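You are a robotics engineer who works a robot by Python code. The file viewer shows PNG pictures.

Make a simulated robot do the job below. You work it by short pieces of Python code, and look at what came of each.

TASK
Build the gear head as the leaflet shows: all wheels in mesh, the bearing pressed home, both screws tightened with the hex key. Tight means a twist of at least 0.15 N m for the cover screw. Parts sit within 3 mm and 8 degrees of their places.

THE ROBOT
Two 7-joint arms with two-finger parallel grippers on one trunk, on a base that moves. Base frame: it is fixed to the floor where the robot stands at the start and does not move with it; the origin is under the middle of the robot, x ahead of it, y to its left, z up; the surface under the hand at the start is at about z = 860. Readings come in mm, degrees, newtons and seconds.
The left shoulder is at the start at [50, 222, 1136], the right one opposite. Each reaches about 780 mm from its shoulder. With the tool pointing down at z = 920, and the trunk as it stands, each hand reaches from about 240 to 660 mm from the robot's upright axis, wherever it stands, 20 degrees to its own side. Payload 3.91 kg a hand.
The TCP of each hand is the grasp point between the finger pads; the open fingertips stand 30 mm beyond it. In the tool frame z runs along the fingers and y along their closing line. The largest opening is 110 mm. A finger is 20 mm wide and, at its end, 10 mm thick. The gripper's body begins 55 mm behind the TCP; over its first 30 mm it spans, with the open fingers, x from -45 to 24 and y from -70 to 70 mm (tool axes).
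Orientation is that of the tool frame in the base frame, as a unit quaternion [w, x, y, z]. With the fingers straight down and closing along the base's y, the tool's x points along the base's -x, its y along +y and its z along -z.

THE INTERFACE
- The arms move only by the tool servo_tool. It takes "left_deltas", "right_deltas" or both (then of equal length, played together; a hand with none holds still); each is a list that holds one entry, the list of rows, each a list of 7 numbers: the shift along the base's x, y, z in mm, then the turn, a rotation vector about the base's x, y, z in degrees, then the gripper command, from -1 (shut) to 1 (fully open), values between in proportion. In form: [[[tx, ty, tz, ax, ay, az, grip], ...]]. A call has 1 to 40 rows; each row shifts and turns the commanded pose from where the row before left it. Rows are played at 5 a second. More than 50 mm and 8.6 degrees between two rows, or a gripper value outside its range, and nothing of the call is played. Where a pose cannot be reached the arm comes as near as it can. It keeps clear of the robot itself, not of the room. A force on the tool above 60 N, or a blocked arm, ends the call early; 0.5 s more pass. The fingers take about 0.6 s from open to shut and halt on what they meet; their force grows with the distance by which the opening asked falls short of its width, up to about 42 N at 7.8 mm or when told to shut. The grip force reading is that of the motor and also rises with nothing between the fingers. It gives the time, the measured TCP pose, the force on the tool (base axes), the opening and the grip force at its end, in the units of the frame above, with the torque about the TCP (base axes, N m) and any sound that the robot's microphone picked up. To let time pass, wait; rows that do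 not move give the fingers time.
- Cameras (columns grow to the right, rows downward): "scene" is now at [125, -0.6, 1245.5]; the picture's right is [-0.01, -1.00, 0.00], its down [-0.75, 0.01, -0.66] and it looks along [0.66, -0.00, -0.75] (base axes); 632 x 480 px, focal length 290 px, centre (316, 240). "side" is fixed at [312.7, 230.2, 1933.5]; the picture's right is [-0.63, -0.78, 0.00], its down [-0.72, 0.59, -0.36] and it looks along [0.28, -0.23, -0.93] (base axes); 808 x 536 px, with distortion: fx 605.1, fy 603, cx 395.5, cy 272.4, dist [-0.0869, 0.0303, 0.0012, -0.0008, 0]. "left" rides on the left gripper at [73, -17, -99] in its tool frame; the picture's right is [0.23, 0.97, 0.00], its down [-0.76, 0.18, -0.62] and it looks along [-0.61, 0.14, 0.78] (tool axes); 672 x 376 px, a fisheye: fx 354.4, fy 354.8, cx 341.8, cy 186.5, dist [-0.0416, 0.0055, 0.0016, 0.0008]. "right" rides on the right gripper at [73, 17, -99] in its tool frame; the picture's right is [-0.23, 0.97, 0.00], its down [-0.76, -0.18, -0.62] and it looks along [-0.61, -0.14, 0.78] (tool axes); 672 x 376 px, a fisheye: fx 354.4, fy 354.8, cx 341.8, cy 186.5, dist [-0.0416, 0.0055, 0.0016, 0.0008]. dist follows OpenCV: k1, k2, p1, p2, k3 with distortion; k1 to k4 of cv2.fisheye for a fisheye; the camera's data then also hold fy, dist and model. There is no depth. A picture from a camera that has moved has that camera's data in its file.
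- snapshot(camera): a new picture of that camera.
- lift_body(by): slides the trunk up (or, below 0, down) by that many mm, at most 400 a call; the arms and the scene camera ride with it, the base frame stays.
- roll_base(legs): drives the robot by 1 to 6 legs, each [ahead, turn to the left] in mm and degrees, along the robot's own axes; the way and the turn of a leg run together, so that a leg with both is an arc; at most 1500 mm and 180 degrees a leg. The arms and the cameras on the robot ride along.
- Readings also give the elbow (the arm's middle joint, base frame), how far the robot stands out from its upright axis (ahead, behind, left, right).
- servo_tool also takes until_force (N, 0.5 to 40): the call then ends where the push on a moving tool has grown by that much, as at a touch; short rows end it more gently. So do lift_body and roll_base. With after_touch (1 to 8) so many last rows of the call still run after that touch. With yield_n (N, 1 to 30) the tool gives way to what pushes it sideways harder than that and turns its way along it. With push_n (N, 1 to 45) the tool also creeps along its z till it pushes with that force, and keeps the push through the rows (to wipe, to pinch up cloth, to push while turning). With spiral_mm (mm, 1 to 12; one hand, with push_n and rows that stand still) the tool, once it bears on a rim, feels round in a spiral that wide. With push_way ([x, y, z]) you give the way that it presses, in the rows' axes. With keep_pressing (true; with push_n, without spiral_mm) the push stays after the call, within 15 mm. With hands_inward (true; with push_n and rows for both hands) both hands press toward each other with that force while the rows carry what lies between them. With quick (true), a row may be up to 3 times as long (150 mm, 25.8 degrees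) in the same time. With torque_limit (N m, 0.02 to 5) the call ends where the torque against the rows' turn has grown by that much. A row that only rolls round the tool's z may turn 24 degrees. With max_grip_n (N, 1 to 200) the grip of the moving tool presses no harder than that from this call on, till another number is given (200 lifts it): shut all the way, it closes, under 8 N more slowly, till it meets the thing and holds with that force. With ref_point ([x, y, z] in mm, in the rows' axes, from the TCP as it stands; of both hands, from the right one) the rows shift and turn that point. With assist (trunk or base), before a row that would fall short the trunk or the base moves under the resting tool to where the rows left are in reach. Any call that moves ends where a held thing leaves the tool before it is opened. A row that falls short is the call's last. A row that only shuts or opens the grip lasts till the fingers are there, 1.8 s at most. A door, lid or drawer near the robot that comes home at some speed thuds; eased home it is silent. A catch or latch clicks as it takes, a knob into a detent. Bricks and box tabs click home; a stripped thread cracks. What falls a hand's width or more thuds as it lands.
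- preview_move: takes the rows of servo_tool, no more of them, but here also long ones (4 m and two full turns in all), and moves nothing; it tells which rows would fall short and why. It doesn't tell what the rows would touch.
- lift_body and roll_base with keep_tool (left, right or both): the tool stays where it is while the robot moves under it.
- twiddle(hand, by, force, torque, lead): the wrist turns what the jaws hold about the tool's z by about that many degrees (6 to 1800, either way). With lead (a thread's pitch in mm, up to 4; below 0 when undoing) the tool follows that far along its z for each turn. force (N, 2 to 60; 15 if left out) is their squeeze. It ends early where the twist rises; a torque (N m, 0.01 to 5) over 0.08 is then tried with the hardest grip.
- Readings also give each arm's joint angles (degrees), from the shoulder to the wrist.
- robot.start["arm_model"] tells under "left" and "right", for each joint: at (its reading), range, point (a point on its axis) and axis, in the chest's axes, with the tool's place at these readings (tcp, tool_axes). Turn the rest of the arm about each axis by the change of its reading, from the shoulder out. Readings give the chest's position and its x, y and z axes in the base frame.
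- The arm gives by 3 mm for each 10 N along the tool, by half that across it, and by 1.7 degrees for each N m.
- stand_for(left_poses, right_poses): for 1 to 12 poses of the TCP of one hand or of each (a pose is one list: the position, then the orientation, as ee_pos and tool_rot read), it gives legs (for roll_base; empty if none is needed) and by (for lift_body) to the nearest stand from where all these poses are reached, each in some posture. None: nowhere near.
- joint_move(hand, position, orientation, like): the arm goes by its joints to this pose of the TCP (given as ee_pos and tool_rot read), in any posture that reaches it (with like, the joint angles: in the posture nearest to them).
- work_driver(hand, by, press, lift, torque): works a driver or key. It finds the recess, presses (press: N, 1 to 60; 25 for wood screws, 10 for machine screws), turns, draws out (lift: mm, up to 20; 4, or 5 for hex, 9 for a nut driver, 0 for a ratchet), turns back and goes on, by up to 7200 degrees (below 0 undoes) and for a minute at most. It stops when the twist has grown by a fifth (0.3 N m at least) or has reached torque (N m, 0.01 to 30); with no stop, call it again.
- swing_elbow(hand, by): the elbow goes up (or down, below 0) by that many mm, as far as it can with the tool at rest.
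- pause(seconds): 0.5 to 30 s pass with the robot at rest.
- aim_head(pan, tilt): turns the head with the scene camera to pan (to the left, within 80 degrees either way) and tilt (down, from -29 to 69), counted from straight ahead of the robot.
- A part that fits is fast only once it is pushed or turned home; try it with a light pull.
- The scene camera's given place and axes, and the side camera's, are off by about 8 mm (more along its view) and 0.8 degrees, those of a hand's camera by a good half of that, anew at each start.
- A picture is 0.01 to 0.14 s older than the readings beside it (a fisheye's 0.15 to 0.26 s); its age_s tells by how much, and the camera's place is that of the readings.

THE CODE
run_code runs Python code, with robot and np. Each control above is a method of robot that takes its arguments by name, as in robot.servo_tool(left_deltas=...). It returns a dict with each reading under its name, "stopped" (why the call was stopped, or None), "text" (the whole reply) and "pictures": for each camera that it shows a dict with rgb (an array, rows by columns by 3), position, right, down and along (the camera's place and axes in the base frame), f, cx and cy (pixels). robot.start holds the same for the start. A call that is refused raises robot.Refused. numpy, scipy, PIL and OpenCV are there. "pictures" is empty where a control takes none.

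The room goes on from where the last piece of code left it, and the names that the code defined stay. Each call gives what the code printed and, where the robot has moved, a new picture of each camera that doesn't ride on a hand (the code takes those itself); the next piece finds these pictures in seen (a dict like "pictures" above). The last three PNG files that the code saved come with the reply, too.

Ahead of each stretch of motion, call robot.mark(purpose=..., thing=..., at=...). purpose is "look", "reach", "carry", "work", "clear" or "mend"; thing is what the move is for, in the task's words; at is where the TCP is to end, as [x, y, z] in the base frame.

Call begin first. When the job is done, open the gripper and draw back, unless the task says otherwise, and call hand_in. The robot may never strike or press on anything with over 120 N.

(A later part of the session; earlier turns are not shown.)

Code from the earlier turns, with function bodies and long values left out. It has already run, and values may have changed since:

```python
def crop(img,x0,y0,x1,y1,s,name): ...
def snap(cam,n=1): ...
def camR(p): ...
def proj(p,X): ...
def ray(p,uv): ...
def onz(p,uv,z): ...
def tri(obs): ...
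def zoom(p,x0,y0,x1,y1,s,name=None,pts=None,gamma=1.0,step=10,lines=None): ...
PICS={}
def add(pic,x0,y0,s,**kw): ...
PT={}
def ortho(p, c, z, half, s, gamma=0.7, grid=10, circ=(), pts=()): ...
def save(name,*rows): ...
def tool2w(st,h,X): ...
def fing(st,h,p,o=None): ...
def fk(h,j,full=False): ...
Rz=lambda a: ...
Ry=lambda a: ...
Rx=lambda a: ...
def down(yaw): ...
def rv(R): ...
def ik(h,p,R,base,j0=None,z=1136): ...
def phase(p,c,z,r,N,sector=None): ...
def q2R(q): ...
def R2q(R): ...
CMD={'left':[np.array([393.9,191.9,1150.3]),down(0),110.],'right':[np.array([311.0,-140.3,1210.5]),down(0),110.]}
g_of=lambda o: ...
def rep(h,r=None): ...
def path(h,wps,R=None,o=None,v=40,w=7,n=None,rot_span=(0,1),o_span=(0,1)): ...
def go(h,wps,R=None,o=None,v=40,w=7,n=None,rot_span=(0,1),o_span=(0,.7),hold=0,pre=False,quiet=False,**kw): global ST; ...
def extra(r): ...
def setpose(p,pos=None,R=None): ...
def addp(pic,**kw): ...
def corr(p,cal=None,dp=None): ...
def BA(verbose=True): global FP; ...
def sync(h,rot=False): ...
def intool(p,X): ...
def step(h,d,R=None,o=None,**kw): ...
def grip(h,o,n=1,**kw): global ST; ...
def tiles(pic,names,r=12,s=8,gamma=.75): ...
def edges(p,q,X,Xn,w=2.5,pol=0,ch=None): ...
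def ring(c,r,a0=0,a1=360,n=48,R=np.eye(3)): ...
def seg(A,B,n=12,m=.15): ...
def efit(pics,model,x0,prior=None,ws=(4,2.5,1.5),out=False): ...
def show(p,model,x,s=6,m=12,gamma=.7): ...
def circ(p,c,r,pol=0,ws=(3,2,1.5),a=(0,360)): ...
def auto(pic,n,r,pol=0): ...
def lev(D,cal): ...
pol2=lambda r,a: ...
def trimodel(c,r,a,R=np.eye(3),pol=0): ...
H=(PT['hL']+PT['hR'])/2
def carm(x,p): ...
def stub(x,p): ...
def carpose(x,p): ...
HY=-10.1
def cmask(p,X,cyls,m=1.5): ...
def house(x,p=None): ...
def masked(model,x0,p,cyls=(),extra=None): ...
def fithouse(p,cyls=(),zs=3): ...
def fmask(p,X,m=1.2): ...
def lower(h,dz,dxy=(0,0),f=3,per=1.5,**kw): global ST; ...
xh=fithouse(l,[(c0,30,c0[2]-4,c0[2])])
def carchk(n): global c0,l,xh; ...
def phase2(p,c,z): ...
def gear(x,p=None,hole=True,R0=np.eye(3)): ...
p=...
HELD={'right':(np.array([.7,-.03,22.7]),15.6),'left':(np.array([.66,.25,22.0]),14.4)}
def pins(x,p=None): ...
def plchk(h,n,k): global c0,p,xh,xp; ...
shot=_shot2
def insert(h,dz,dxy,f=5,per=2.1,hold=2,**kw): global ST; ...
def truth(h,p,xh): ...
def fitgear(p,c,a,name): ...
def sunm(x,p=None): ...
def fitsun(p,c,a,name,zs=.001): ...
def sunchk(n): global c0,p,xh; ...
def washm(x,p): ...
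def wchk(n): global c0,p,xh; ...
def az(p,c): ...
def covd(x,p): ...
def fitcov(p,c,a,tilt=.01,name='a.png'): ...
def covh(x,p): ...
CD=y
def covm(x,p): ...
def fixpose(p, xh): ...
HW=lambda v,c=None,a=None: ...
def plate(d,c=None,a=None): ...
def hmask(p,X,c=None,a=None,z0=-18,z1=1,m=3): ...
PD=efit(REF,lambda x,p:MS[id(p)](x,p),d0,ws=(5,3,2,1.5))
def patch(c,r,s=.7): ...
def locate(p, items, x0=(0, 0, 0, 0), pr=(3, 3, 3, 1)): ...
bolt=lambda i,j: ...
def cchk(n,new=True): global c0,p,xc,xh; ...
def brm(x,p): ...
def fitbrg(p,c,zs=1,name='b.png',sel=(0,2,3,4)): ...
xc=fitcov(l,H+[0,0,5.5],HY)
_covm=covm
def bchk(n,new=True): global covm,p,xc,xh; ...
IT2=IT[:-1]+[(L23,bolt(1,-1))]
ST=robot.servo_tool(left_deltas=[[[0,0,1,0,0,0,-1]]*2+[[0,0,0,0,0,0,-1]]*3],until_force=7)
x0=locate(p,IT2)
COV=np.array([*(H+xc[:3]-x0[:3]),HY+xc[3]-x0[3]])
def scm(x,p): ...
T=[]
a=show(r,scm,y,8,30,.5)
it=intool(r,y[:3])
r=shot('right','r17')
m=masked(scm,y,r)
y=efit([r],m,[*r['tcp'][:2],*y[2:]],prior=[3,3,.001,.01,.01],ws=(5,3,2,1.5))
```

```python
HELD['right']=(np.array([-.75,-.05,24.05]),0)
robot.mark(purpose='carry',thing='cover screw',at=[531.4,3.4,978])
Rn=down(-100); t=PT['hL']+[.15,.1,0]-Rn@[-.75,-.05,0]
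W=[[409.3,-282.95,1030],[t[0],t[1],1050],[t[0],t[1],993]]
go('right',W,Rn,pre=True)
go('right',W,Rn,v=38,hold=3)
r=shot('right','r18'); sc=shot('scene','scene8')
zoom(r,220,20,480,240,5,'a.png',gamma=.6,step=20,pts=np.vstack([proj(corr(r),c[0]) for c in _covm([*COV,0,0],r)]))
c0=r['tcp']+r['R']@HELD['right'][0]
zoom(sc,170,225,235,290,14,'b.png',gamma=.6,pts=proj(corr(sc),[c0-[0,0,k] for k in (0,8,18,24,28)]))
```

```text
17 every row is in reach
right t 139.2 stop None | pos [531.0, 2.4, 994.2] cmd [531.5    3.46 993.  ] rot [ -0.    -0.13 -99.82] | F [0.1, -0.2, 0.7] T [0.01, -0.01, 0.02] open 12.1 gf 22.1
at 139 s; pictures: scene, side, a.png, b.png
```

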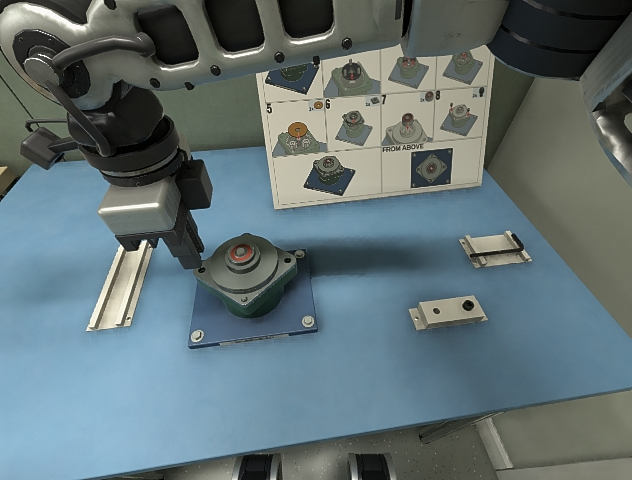

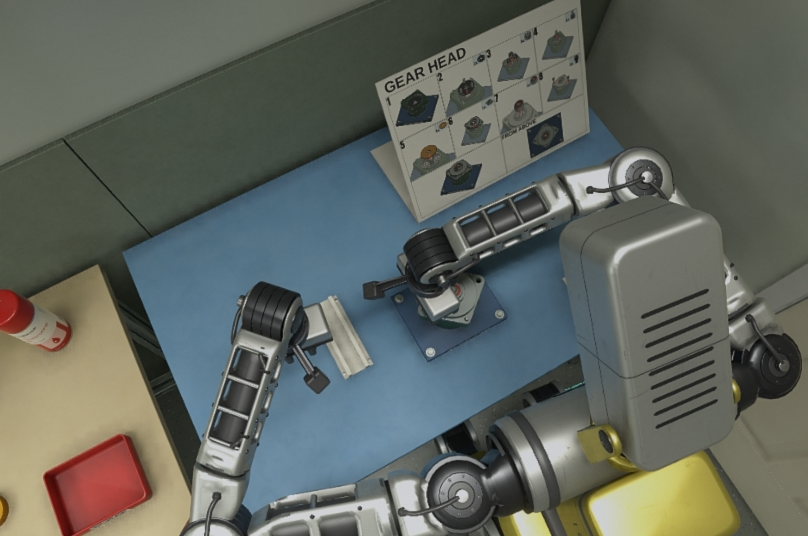

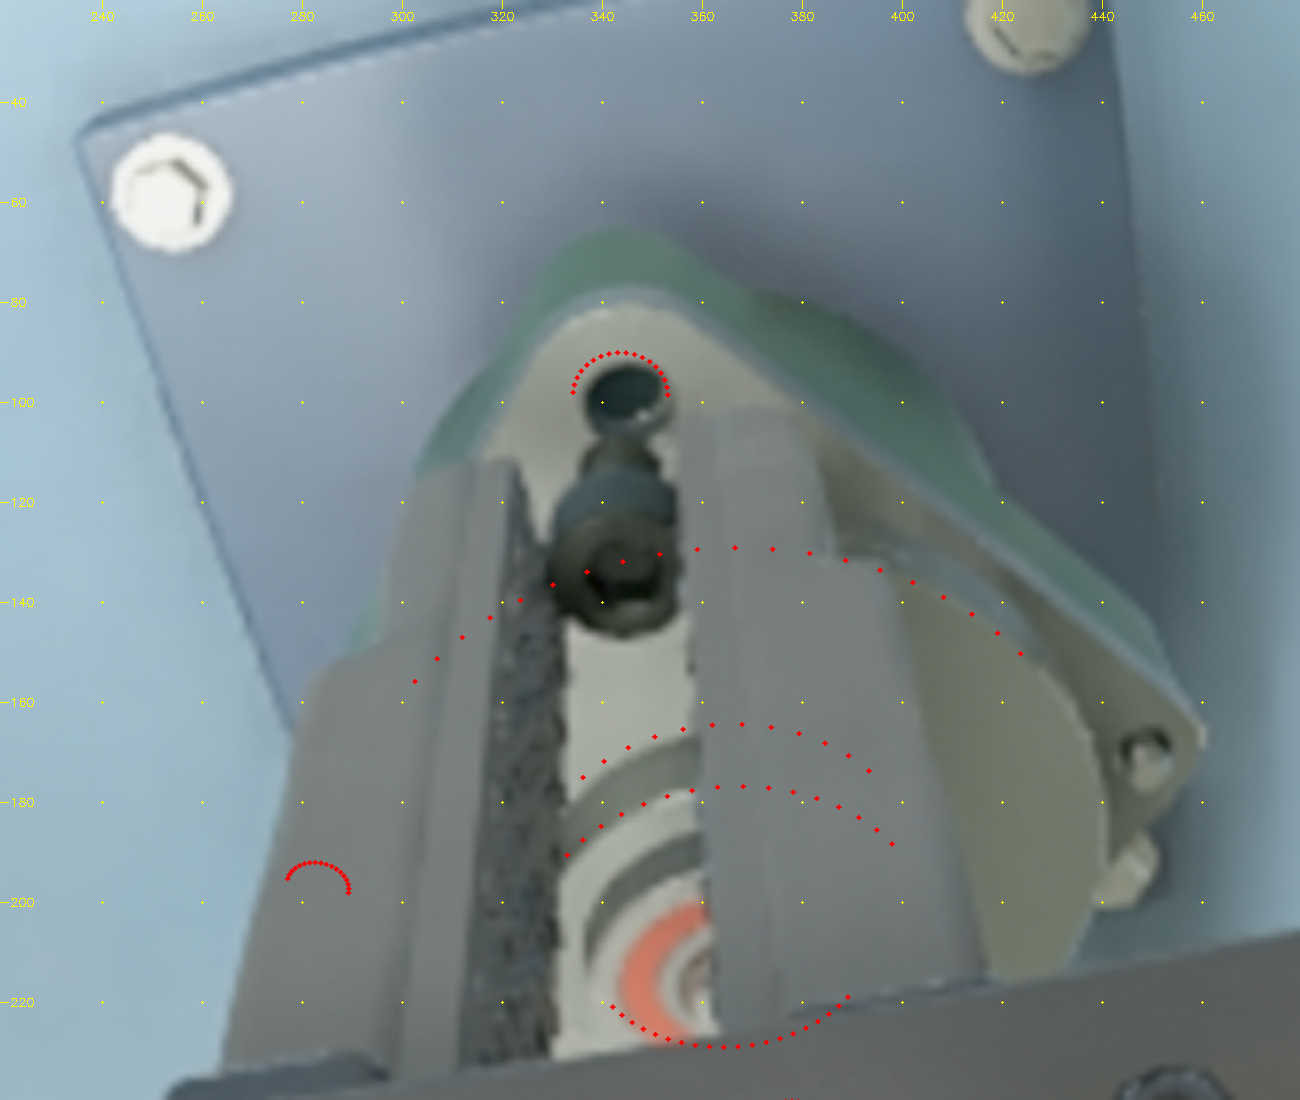

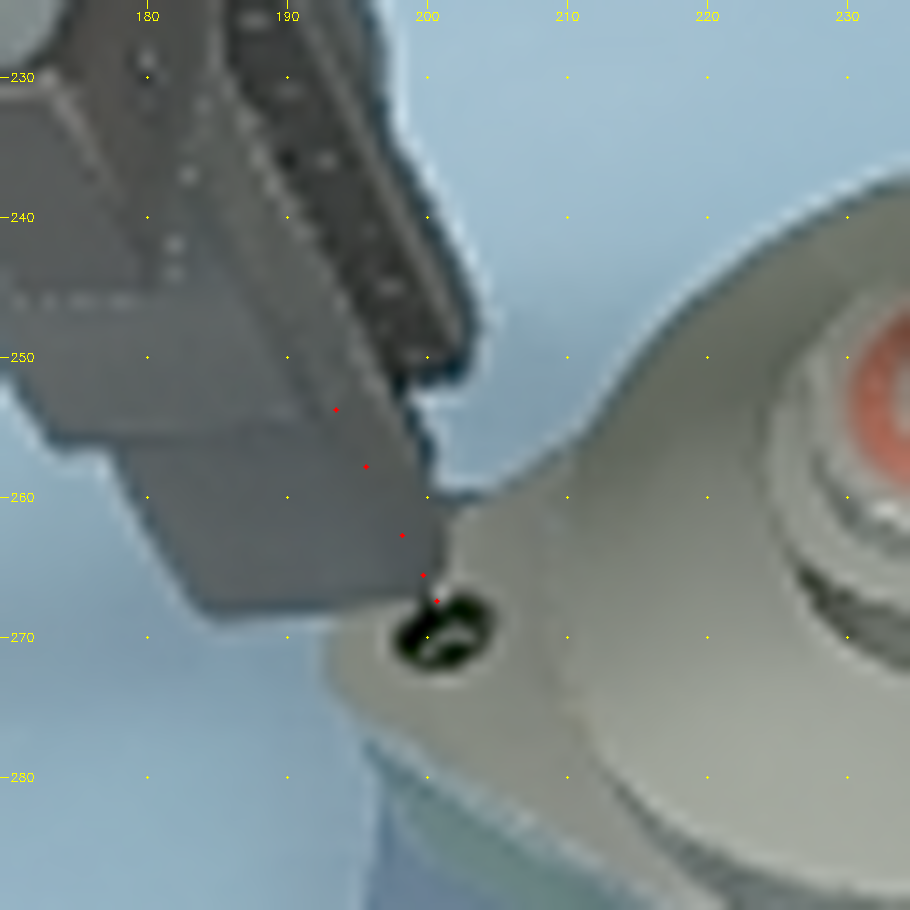

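```python
def asm(x,p):
    c=np.array(x[:3]); a=x[3]; L=plate(PD,c,a)[4:]; cc=c+COV[:3]-H
    for v,r in [((0,55,0),4.6),((0,-55,0),4.6),((-49.7,0,0),3.7),((49.7,0,0),3.7)]:
        w=HW(v,cc,a); b=az(p,w); L.append(ring(w,r,b-90,b+95,18)+(-1,))
    b=az(p,cc); y=CD
    L+=[ring(cc+[0,0,27.3],12.56,n=30)+(1,(1,-.5,-.5))]
    return L
def fitasm(p,cyls=(),name='a.png',skip=(),x0=None,ex=None):
    x0=[*H,HY] if x0 is None else x0
    cy=list(cyls)+[(COV,42,COV[2]+1,COV[2]+11),(COV,20.5,COV[2],COV[2]+21)]
    m=masked(asm,x0,p,cy,lambda X,i:((~hmask(p,X,z1=6)) if i<4 else np.ones(len(X),bool))&(i not in skip))
    x=efit(p,m,x0,prior=[3,3,2,.5],ws=(5,3,2,1.5)); print('asm',x-[*H,HY],'rms %.2f'%efit.rms,efit.sd)
    L=np.vstack([proj(corr(p),c[0]) for c in m(x,p)]+([] if ex is None else [proj(corr(p),ex)]))
    if name: zoom(p,200,0,500,240,5,name,gamma=.55,step=20,pts=L)
    return x
SL=12
def schk(n,side,new=True):
    global p,xh,c0
    p=shot('right',n) if new else PICS[n]; c0=p['tcp']+p['R']@HELD['right'][0]; tip=p['tcp']+p['R']@(HELD['right'][0]+[0,0,8+SL])
    xh=fitasm(p,[(c0,6.3,c0[2]-8,c0[2]),(c0,3.5,tip[2],c0[2])],ex=np.vstack([ring(c0,6.3,n=20)[0],ring(tip,3.5,n=14)[0]]))
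    t=HW([0,side*54.9,5.8],xh[:3]+[.15,.1,0],xh[3]); e=t-tip; print('tip',tip,'err',e,'head top over flange',c0[2]-t[2]); return e
p=PICS['r18']; c0=p['tcp']+p['R']@HELD['right'][0]
for L in (8,10,12,14,16,18): print(L,[proj(corr(p),ring(c0-[0,0,8+L],rr)[0])[:,1].min().round(1) for rr in (3,3.5,4)])
e=schk('r18',1,False); zoom(p,320,85,370,150,14,'b.png',gamma=.5,step=5)
```

```text
8 [np.float64(111.6), np.float64(110.6), np.float64(109.6)]
10 [np.float64(109.7), np.float64(108.7), np.float64(107.7)]
12 [np.float64(107.8), np.float64(106.8), np.float64(105.9)]
14 [np.float64(106.0), np.float64(105.0), np.float64(104.1)]
16 [np.float64(104.2), np.float64(103.2), np.float64(102.3)]
18 [np.float64(102.4), np.float64(101.5), np.float64(100.5)]
asm [ 0.44 -1.33 -0.09  0.09] rms 0.19 [0.05 0.07 0.16 0.04]
tip [530.88   1.6  950.15] err [  0.78  -0.15 -14.03] head top over flange 34.030135943585606
at 139 s; pictures: a.png, b.png
```

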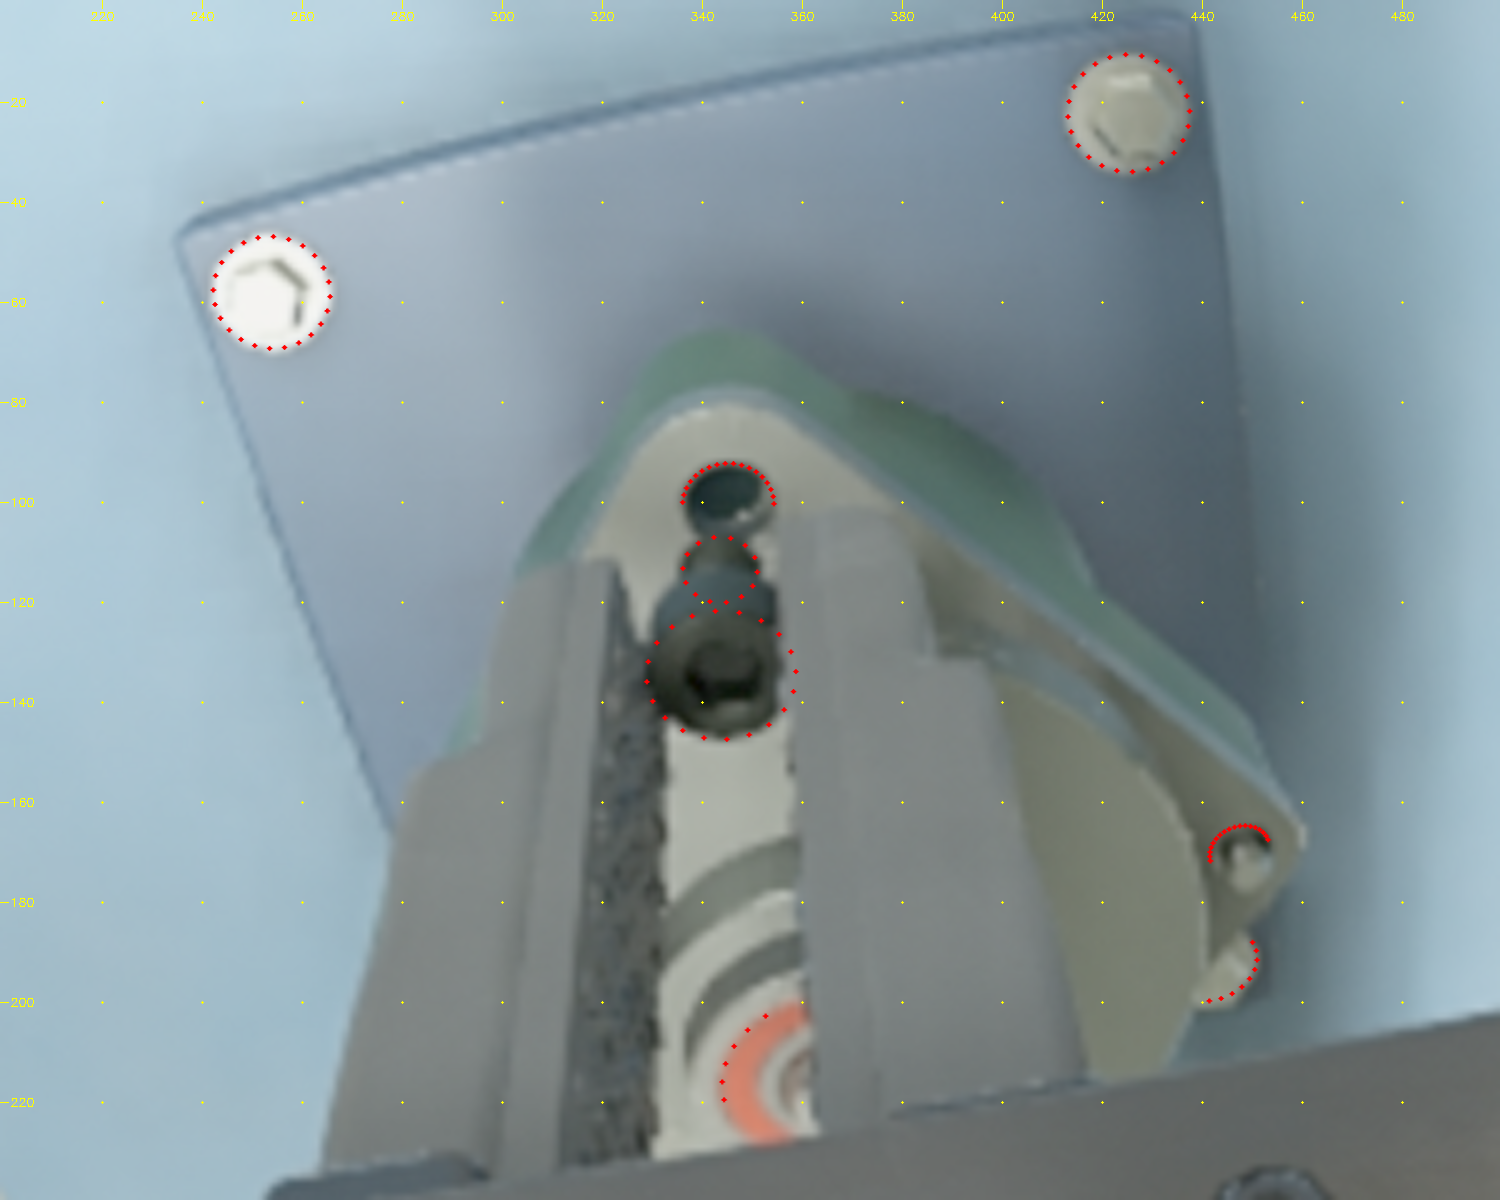

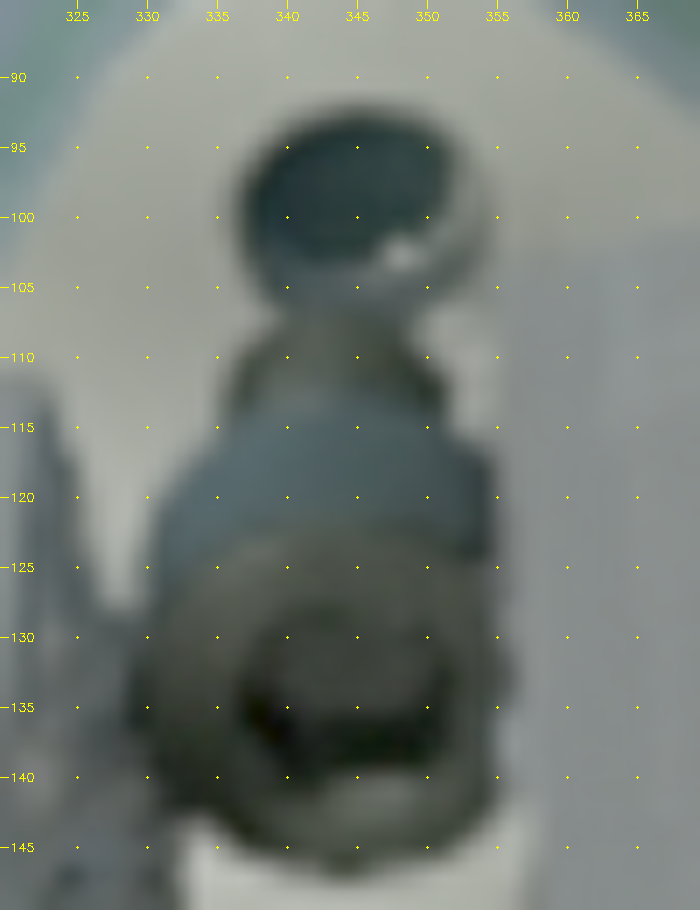

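```python
truth('right',p,xh)
step('right',[e[0],e[1],e[2]+1.8],v=8,hold=2)
e=schk('r19',1)
assert np.abs(e[:2]).max()<1.6
truth('right',p,xh)
insert('right',-e[2]+11,e[:2]*.8,f=5,per=1.5)
e=schk('r20',1)
```

```text
right t 140.3 stop None | pos [531.7, 3.0, 980.7] cmd [531.34   3.58 982.06] rot [ -0.    -0.   -99.82] | F [0.5, 0.1, -0.5] T [0.0, -0.02, -0.01] open 12.1 gf 21.7
asm [ 0.46 -0.48 -0.37  0.18] rms 0.23 [0.08 0.08 0.18 0.05]
tip [531.52   2.27 936.65] err [ 0.06  0.05 -0.81] head top over flange 20.805317695793633
right t 142.7 stop stopped in row 9 (right hand): the force on the tool changed by as much as was asked; the commanded pose now lies on the row's line, as far along as the tool got | pos [531.3, 3.0, 974.8] cmd [531.29   3.52 974.8 ] rot [  0.13  -0.13 -99.82] | F [-0.6, 1.0, -0.1] T [0.05, 0.0, -0.01] open 12.1 gf 22.1
["right joints allow a turn about the tool's z of: [190.0, -160.0]", "stopped in row 9 (right hand): the force on the tool changed by as much as was asked; the commanded pose now lies on the row's line, as far along as the tool got"]
asm [ 0.12 -0.65  0.12  0.05] rms 0.20 [0.07 0.07 0.15 0.04]
tip [531.25   2.26 930.75] err [ 0.12 -0.14  5.59] head top over flange 14.414257060416617
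at 143 s; pictures: scene, side, a.png
```

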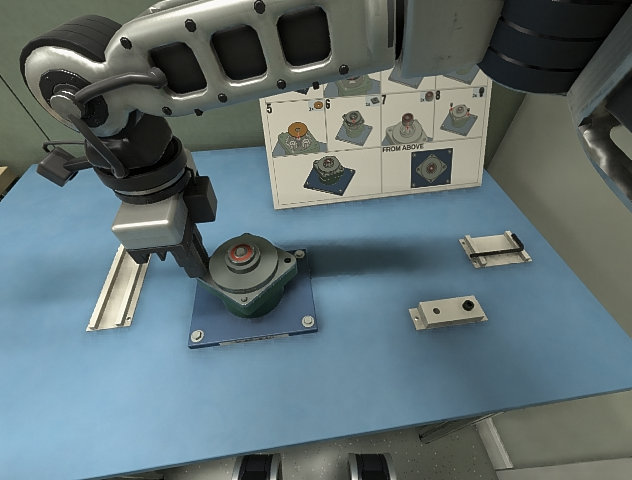

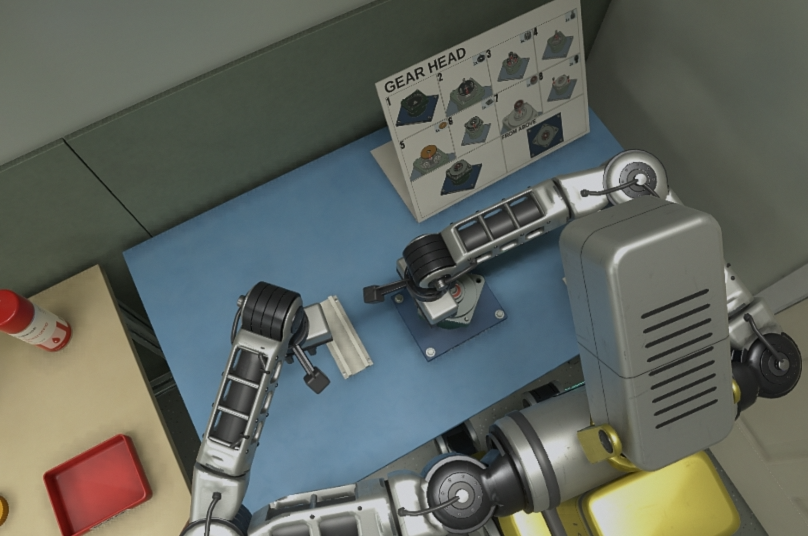

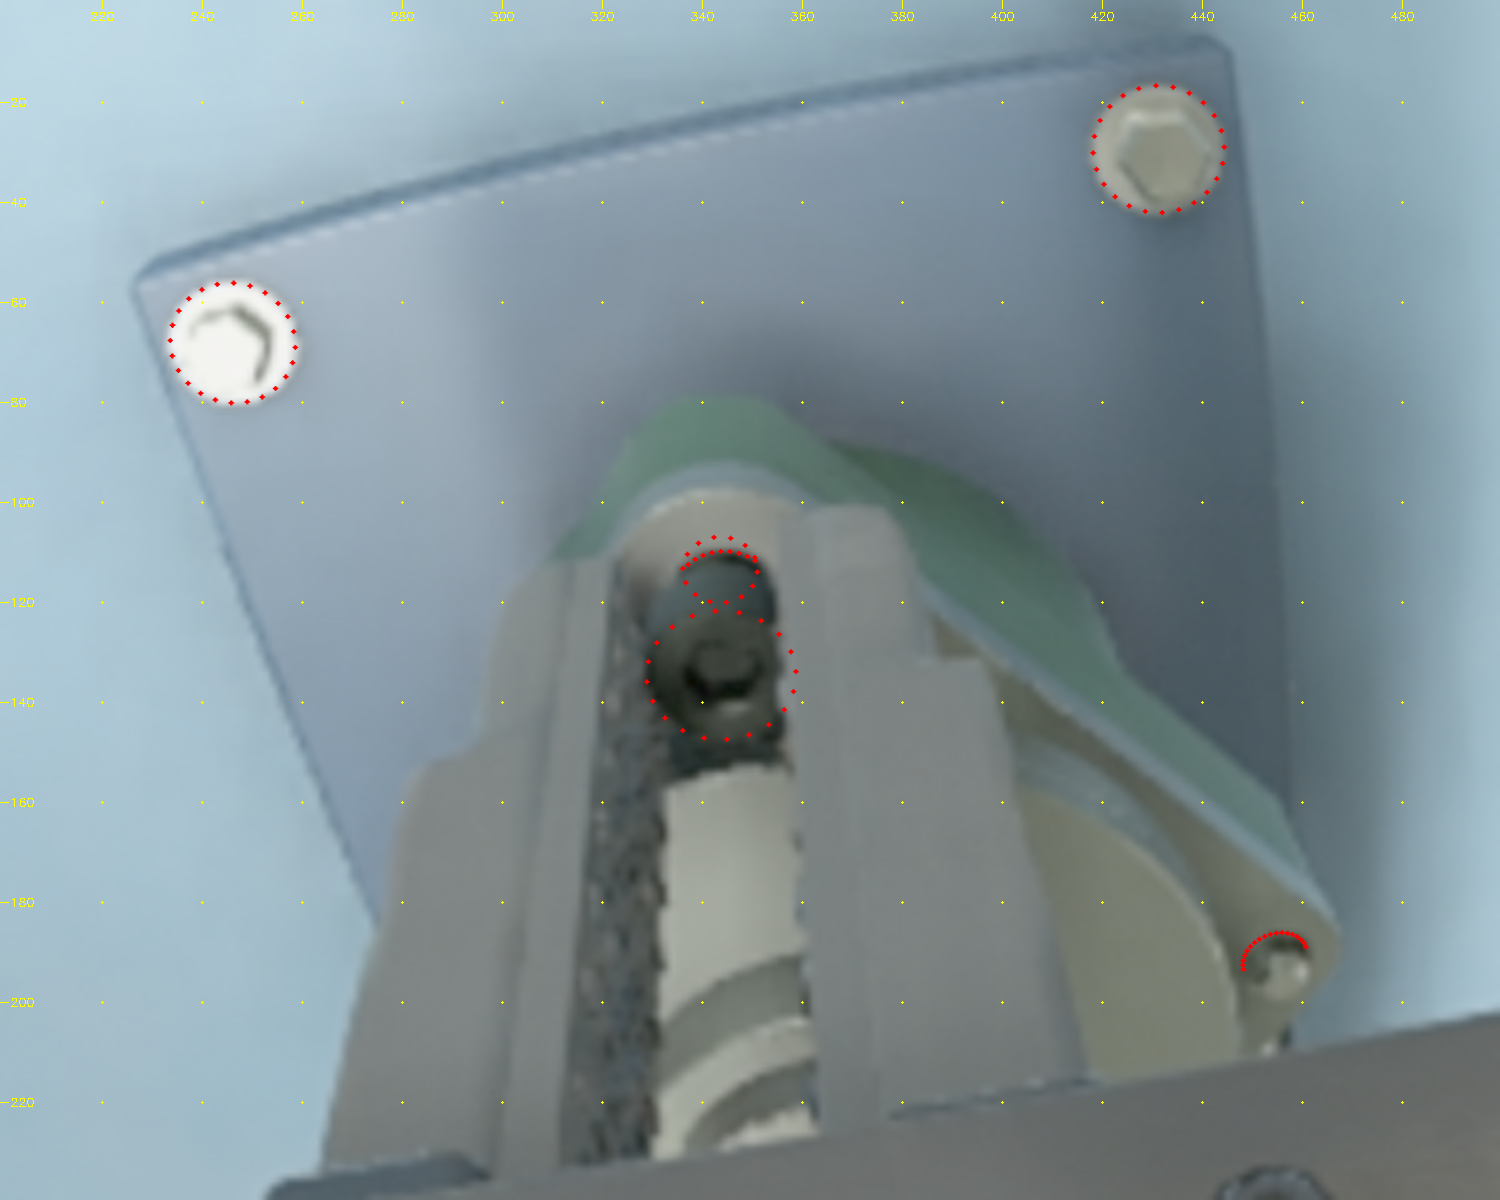

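```python
truth('right',p,xh)
robot.mark(purpose='work',thing='cover screw',at=list(map(float,CMD['right'][0])))
ST=robot.servo_tool(right_deltas=[[[0,0,0,0,0,0,-1]]+[[0,0,0,0,0,-3.25,-1]]*4+[[0,0,0,0,0,0,-1]]],push_n=4); CMD['right'][1]=down(-113); rep('right'); print(extra(ST))
e=schk('r21',1)
```

```text
right t 144.1 stop None | pos [531.4, 2.9, 974.8] cmd [531.18   3.65 974.68] rot [   0.27   -0.27 -112.59] | F [1.9, -0.6, 4.0] T [-0.02, -0.05, 0.03] open 12.1 gf 21.9
["right joints allow a turn about the tool's z of: [180.0, -180.0]"]
asm [-0.98 -0.42  0.28 -1.16] rms 0.21 [0.07 0.07 0.14 0.04]
tip [531.31   2.18 930.75] err [ 0.11 -0.03  5.74] head top over flange 14.256574986758778
at 144 s; pictures: scene, side, a.png
```

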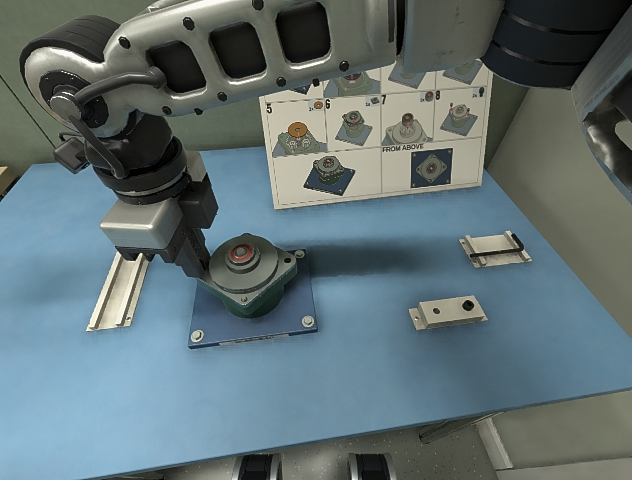

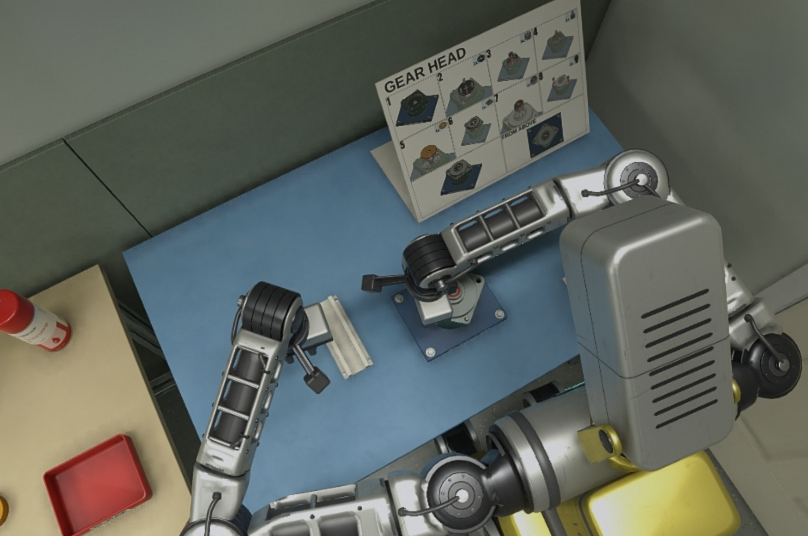

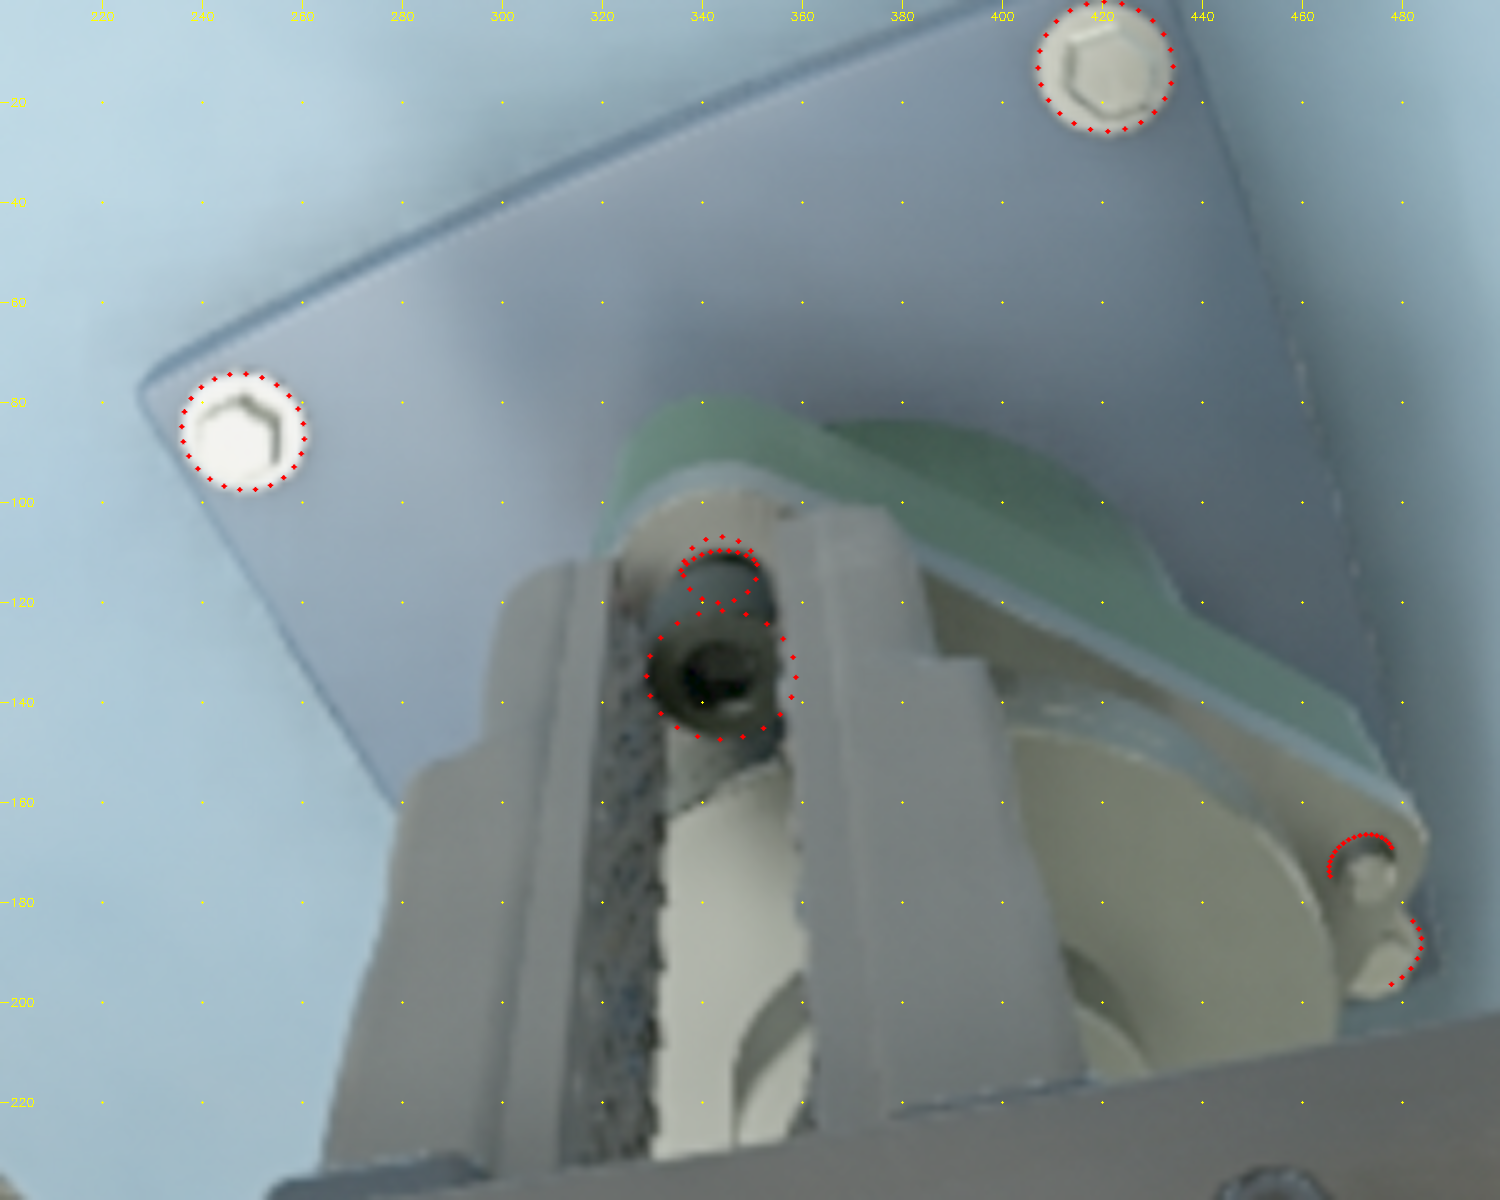

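```python
robot.mark(purpose='clear',thing='cover screw',at=[531.2,3.6,1030])
grip('right',22,1)
robot.mark(purpose='reach',thing='cover screw',at=[401.4,-326.9,910])
W=[[531.2,3.6,1045],[401.4,-326.9,1020],[401.4,-326.9,922]]
go('right',W,down(-100),24,pre=True)
go('right',W,down(-100),22,v=42,rot_span=(.25,.9),hold=3)
r=shot('right','r22'); y=efit([r],scm,[*PT['s2'][:2],886.35,6.3,7.9],prior=[3,3,.001,.01,.01],ws=(7,5,3,2,1.5)); print(y,efit.rms,intool(r,y[:3])); a=show(r,scm,y,8,30,.5)
d=y[:3]-r['tcp']-down(-100)@[.7,0,0]; assert np.abs(d[:2]).max()<4 and efit.rms<.3
step('right',[d[0],d[1],-(r['tcp'][2]-910.2)],v=9,hold=2)
grip('right',0,2,max_grip_n=25)
r=shot('right','r23'); y0=[*r['tcp'][:2],*y[2:]]; m=masked(scm,y0,r); y=efit([r],m,y0,prior=[3,3,.001,.01,.01],ws=(6,4,3,2,1.5)); print(y,efit.rms,intool(r,y[:3])); save('a.png',[a,show(r,m,y,8,30,.5)])
sc=shot('scene','scene9'); si=shot('side','side9'); s0=PT['hL']+[0,0,20.1]
save('b.png',[zoom(q,*(proj(corr(q),s0)-20),*(proj(corr(q),s0)+20),14,gamma=.6,lines=[proj(corr(q),ring(s0-[0,0,k],6.3)[0]) for k in (0,8)]) for q in (sc,si)])
```

```text
right t 145.0 stop None | pos [531.3, 3.0, 974.8] cmd [531.18   3.65 974.68] rot [   0.14   -0.27 -112.59] | F [0.6, -0.2, -0.6] T [0.03, -0.03, 0.0] open 22.2 gf 0.1
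['left_mean force: [0.16, 0.33, 0.14]', 'right_mean force: [0.18, -0.12, -0.05]', "right joints allow a turn about the tool's z of: [180.0, -180.0]"]
19 every row is in reach
right t 149.3 stop None | pos [400.9, -327.8, 919.4] cmd [ 401.4 -326.9  922. ] rot [ -0.     0.13 -99.82] | F [-0.4, -0.3, 0.1] T [0.03, 0.0, -0.03] open 22.2 gf 0.1
[ 401.34 -326.31  886.35    6.29    7.9 ] 0.13186457524044157 [ 1.5   0.23 33.05]
right t 150.3 stop None | pos [400.6, -326.8, 909.0] cmd [ 401.72 -326.1   912.8 ] rot [ -0.     0.13 -99.82] | F [-0.4, 0.7, 0.1] T [-0.02, 0.01, -0.03] open 22.2 gf 0.1
right t 151.2 stop None | pos [400.5, -326.7, 908.9] cmd [ 401.72 -326.1   912.8 ] rot [ -0.     0.13 -99.82] | F [0.7, -0.1, -0.4] T [0.05, 0.0, -0.03] open 12.6 gf 23.2
['left_mean force: [-0.11, 0.44, 0.16]', 'right_mean force: [0.0, -0.15, 0.19]', "right joints allow a turn about the tool's z of: [200.0, -140.0]"]
[ 400.91 -325.7   886.35    6.29    7.9 ] 0.09958628928617941 [ 1.02  0.26 22.55]
at 151 s; pictures: scene, side, a.png, b.png
```

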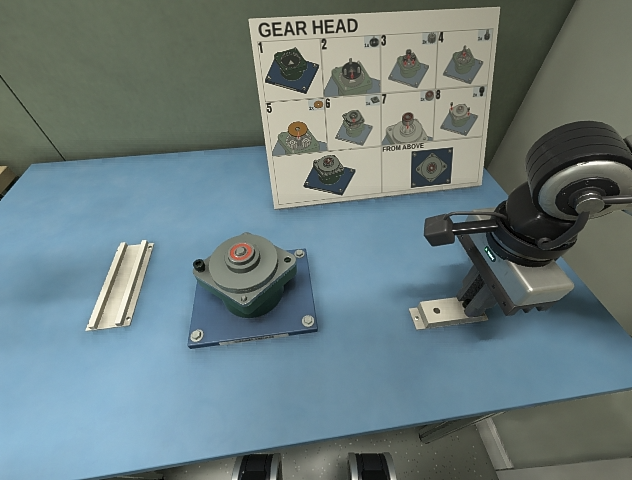

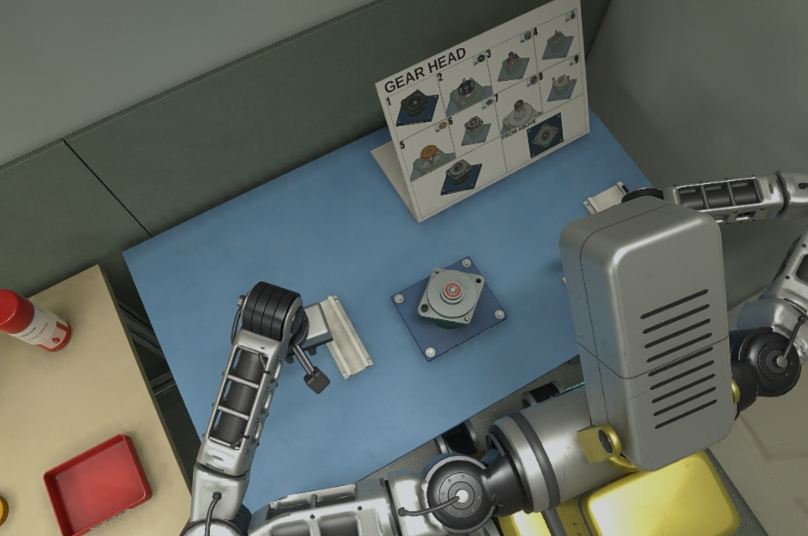

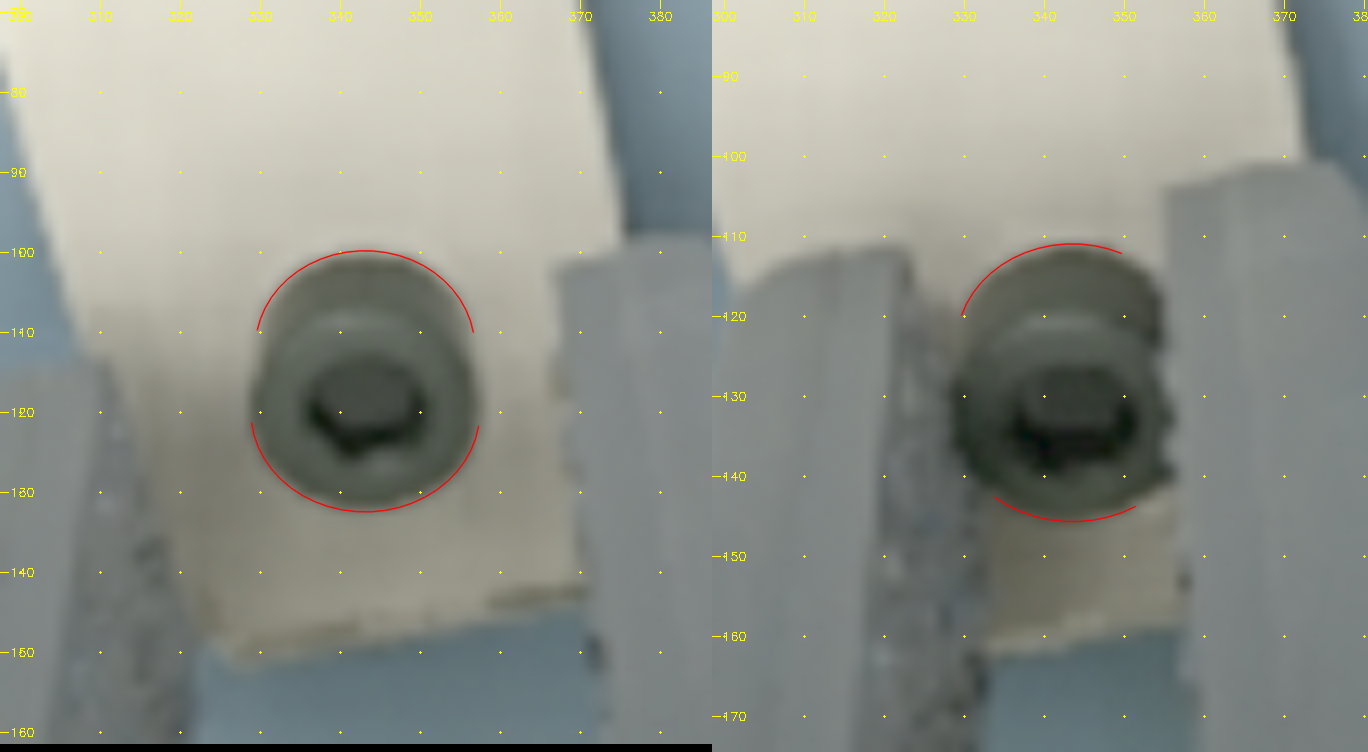

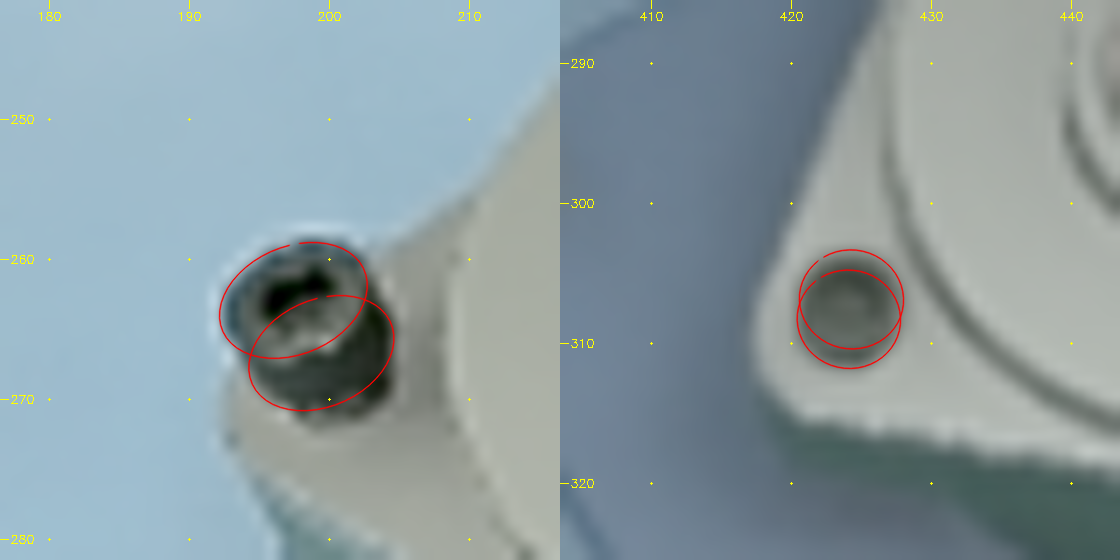

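```python
HELD['right']=(np.array([.65,.12,23.15]),0)
CMD['right'][0]=np.array([401.2,-326.6,909.3])
Rn=down(-100); t=PT['hR']+[.15,.1,0]-Rn@[.65,.12,0]
robot.mark(purpose='carry',thing='cover screw',at=[float(t[0]),float(t[1]),974])
go('right',[[401.2,-326.6,1025],[t[0],t[1],1032],[t[0],t[1],985]],Rn,v=36,hold=3)
e=schk('r24',-1)
```

```text
right t 155.1 stop None | pos [511.8, -106.1, 986.4] cmd [ 511.79 -105.91  985.  ] rot [ -0.     0.13 -99.82] | F [-0.4, 0.0, -0.3] T [0.0, 0.02, 0.03] open 12.6 gf 23.0
asm [ 0.25 -1.33 -0.78 -0.23] rms 0.34 [0.08 0.07 0.2  0.05]
tip [ 511.97 -105.41  943.25] err [ 0.1  -1.21 -7.81] head top over flange 27.813970777911777
at 155 s; pictures: scene, side, a.png
```

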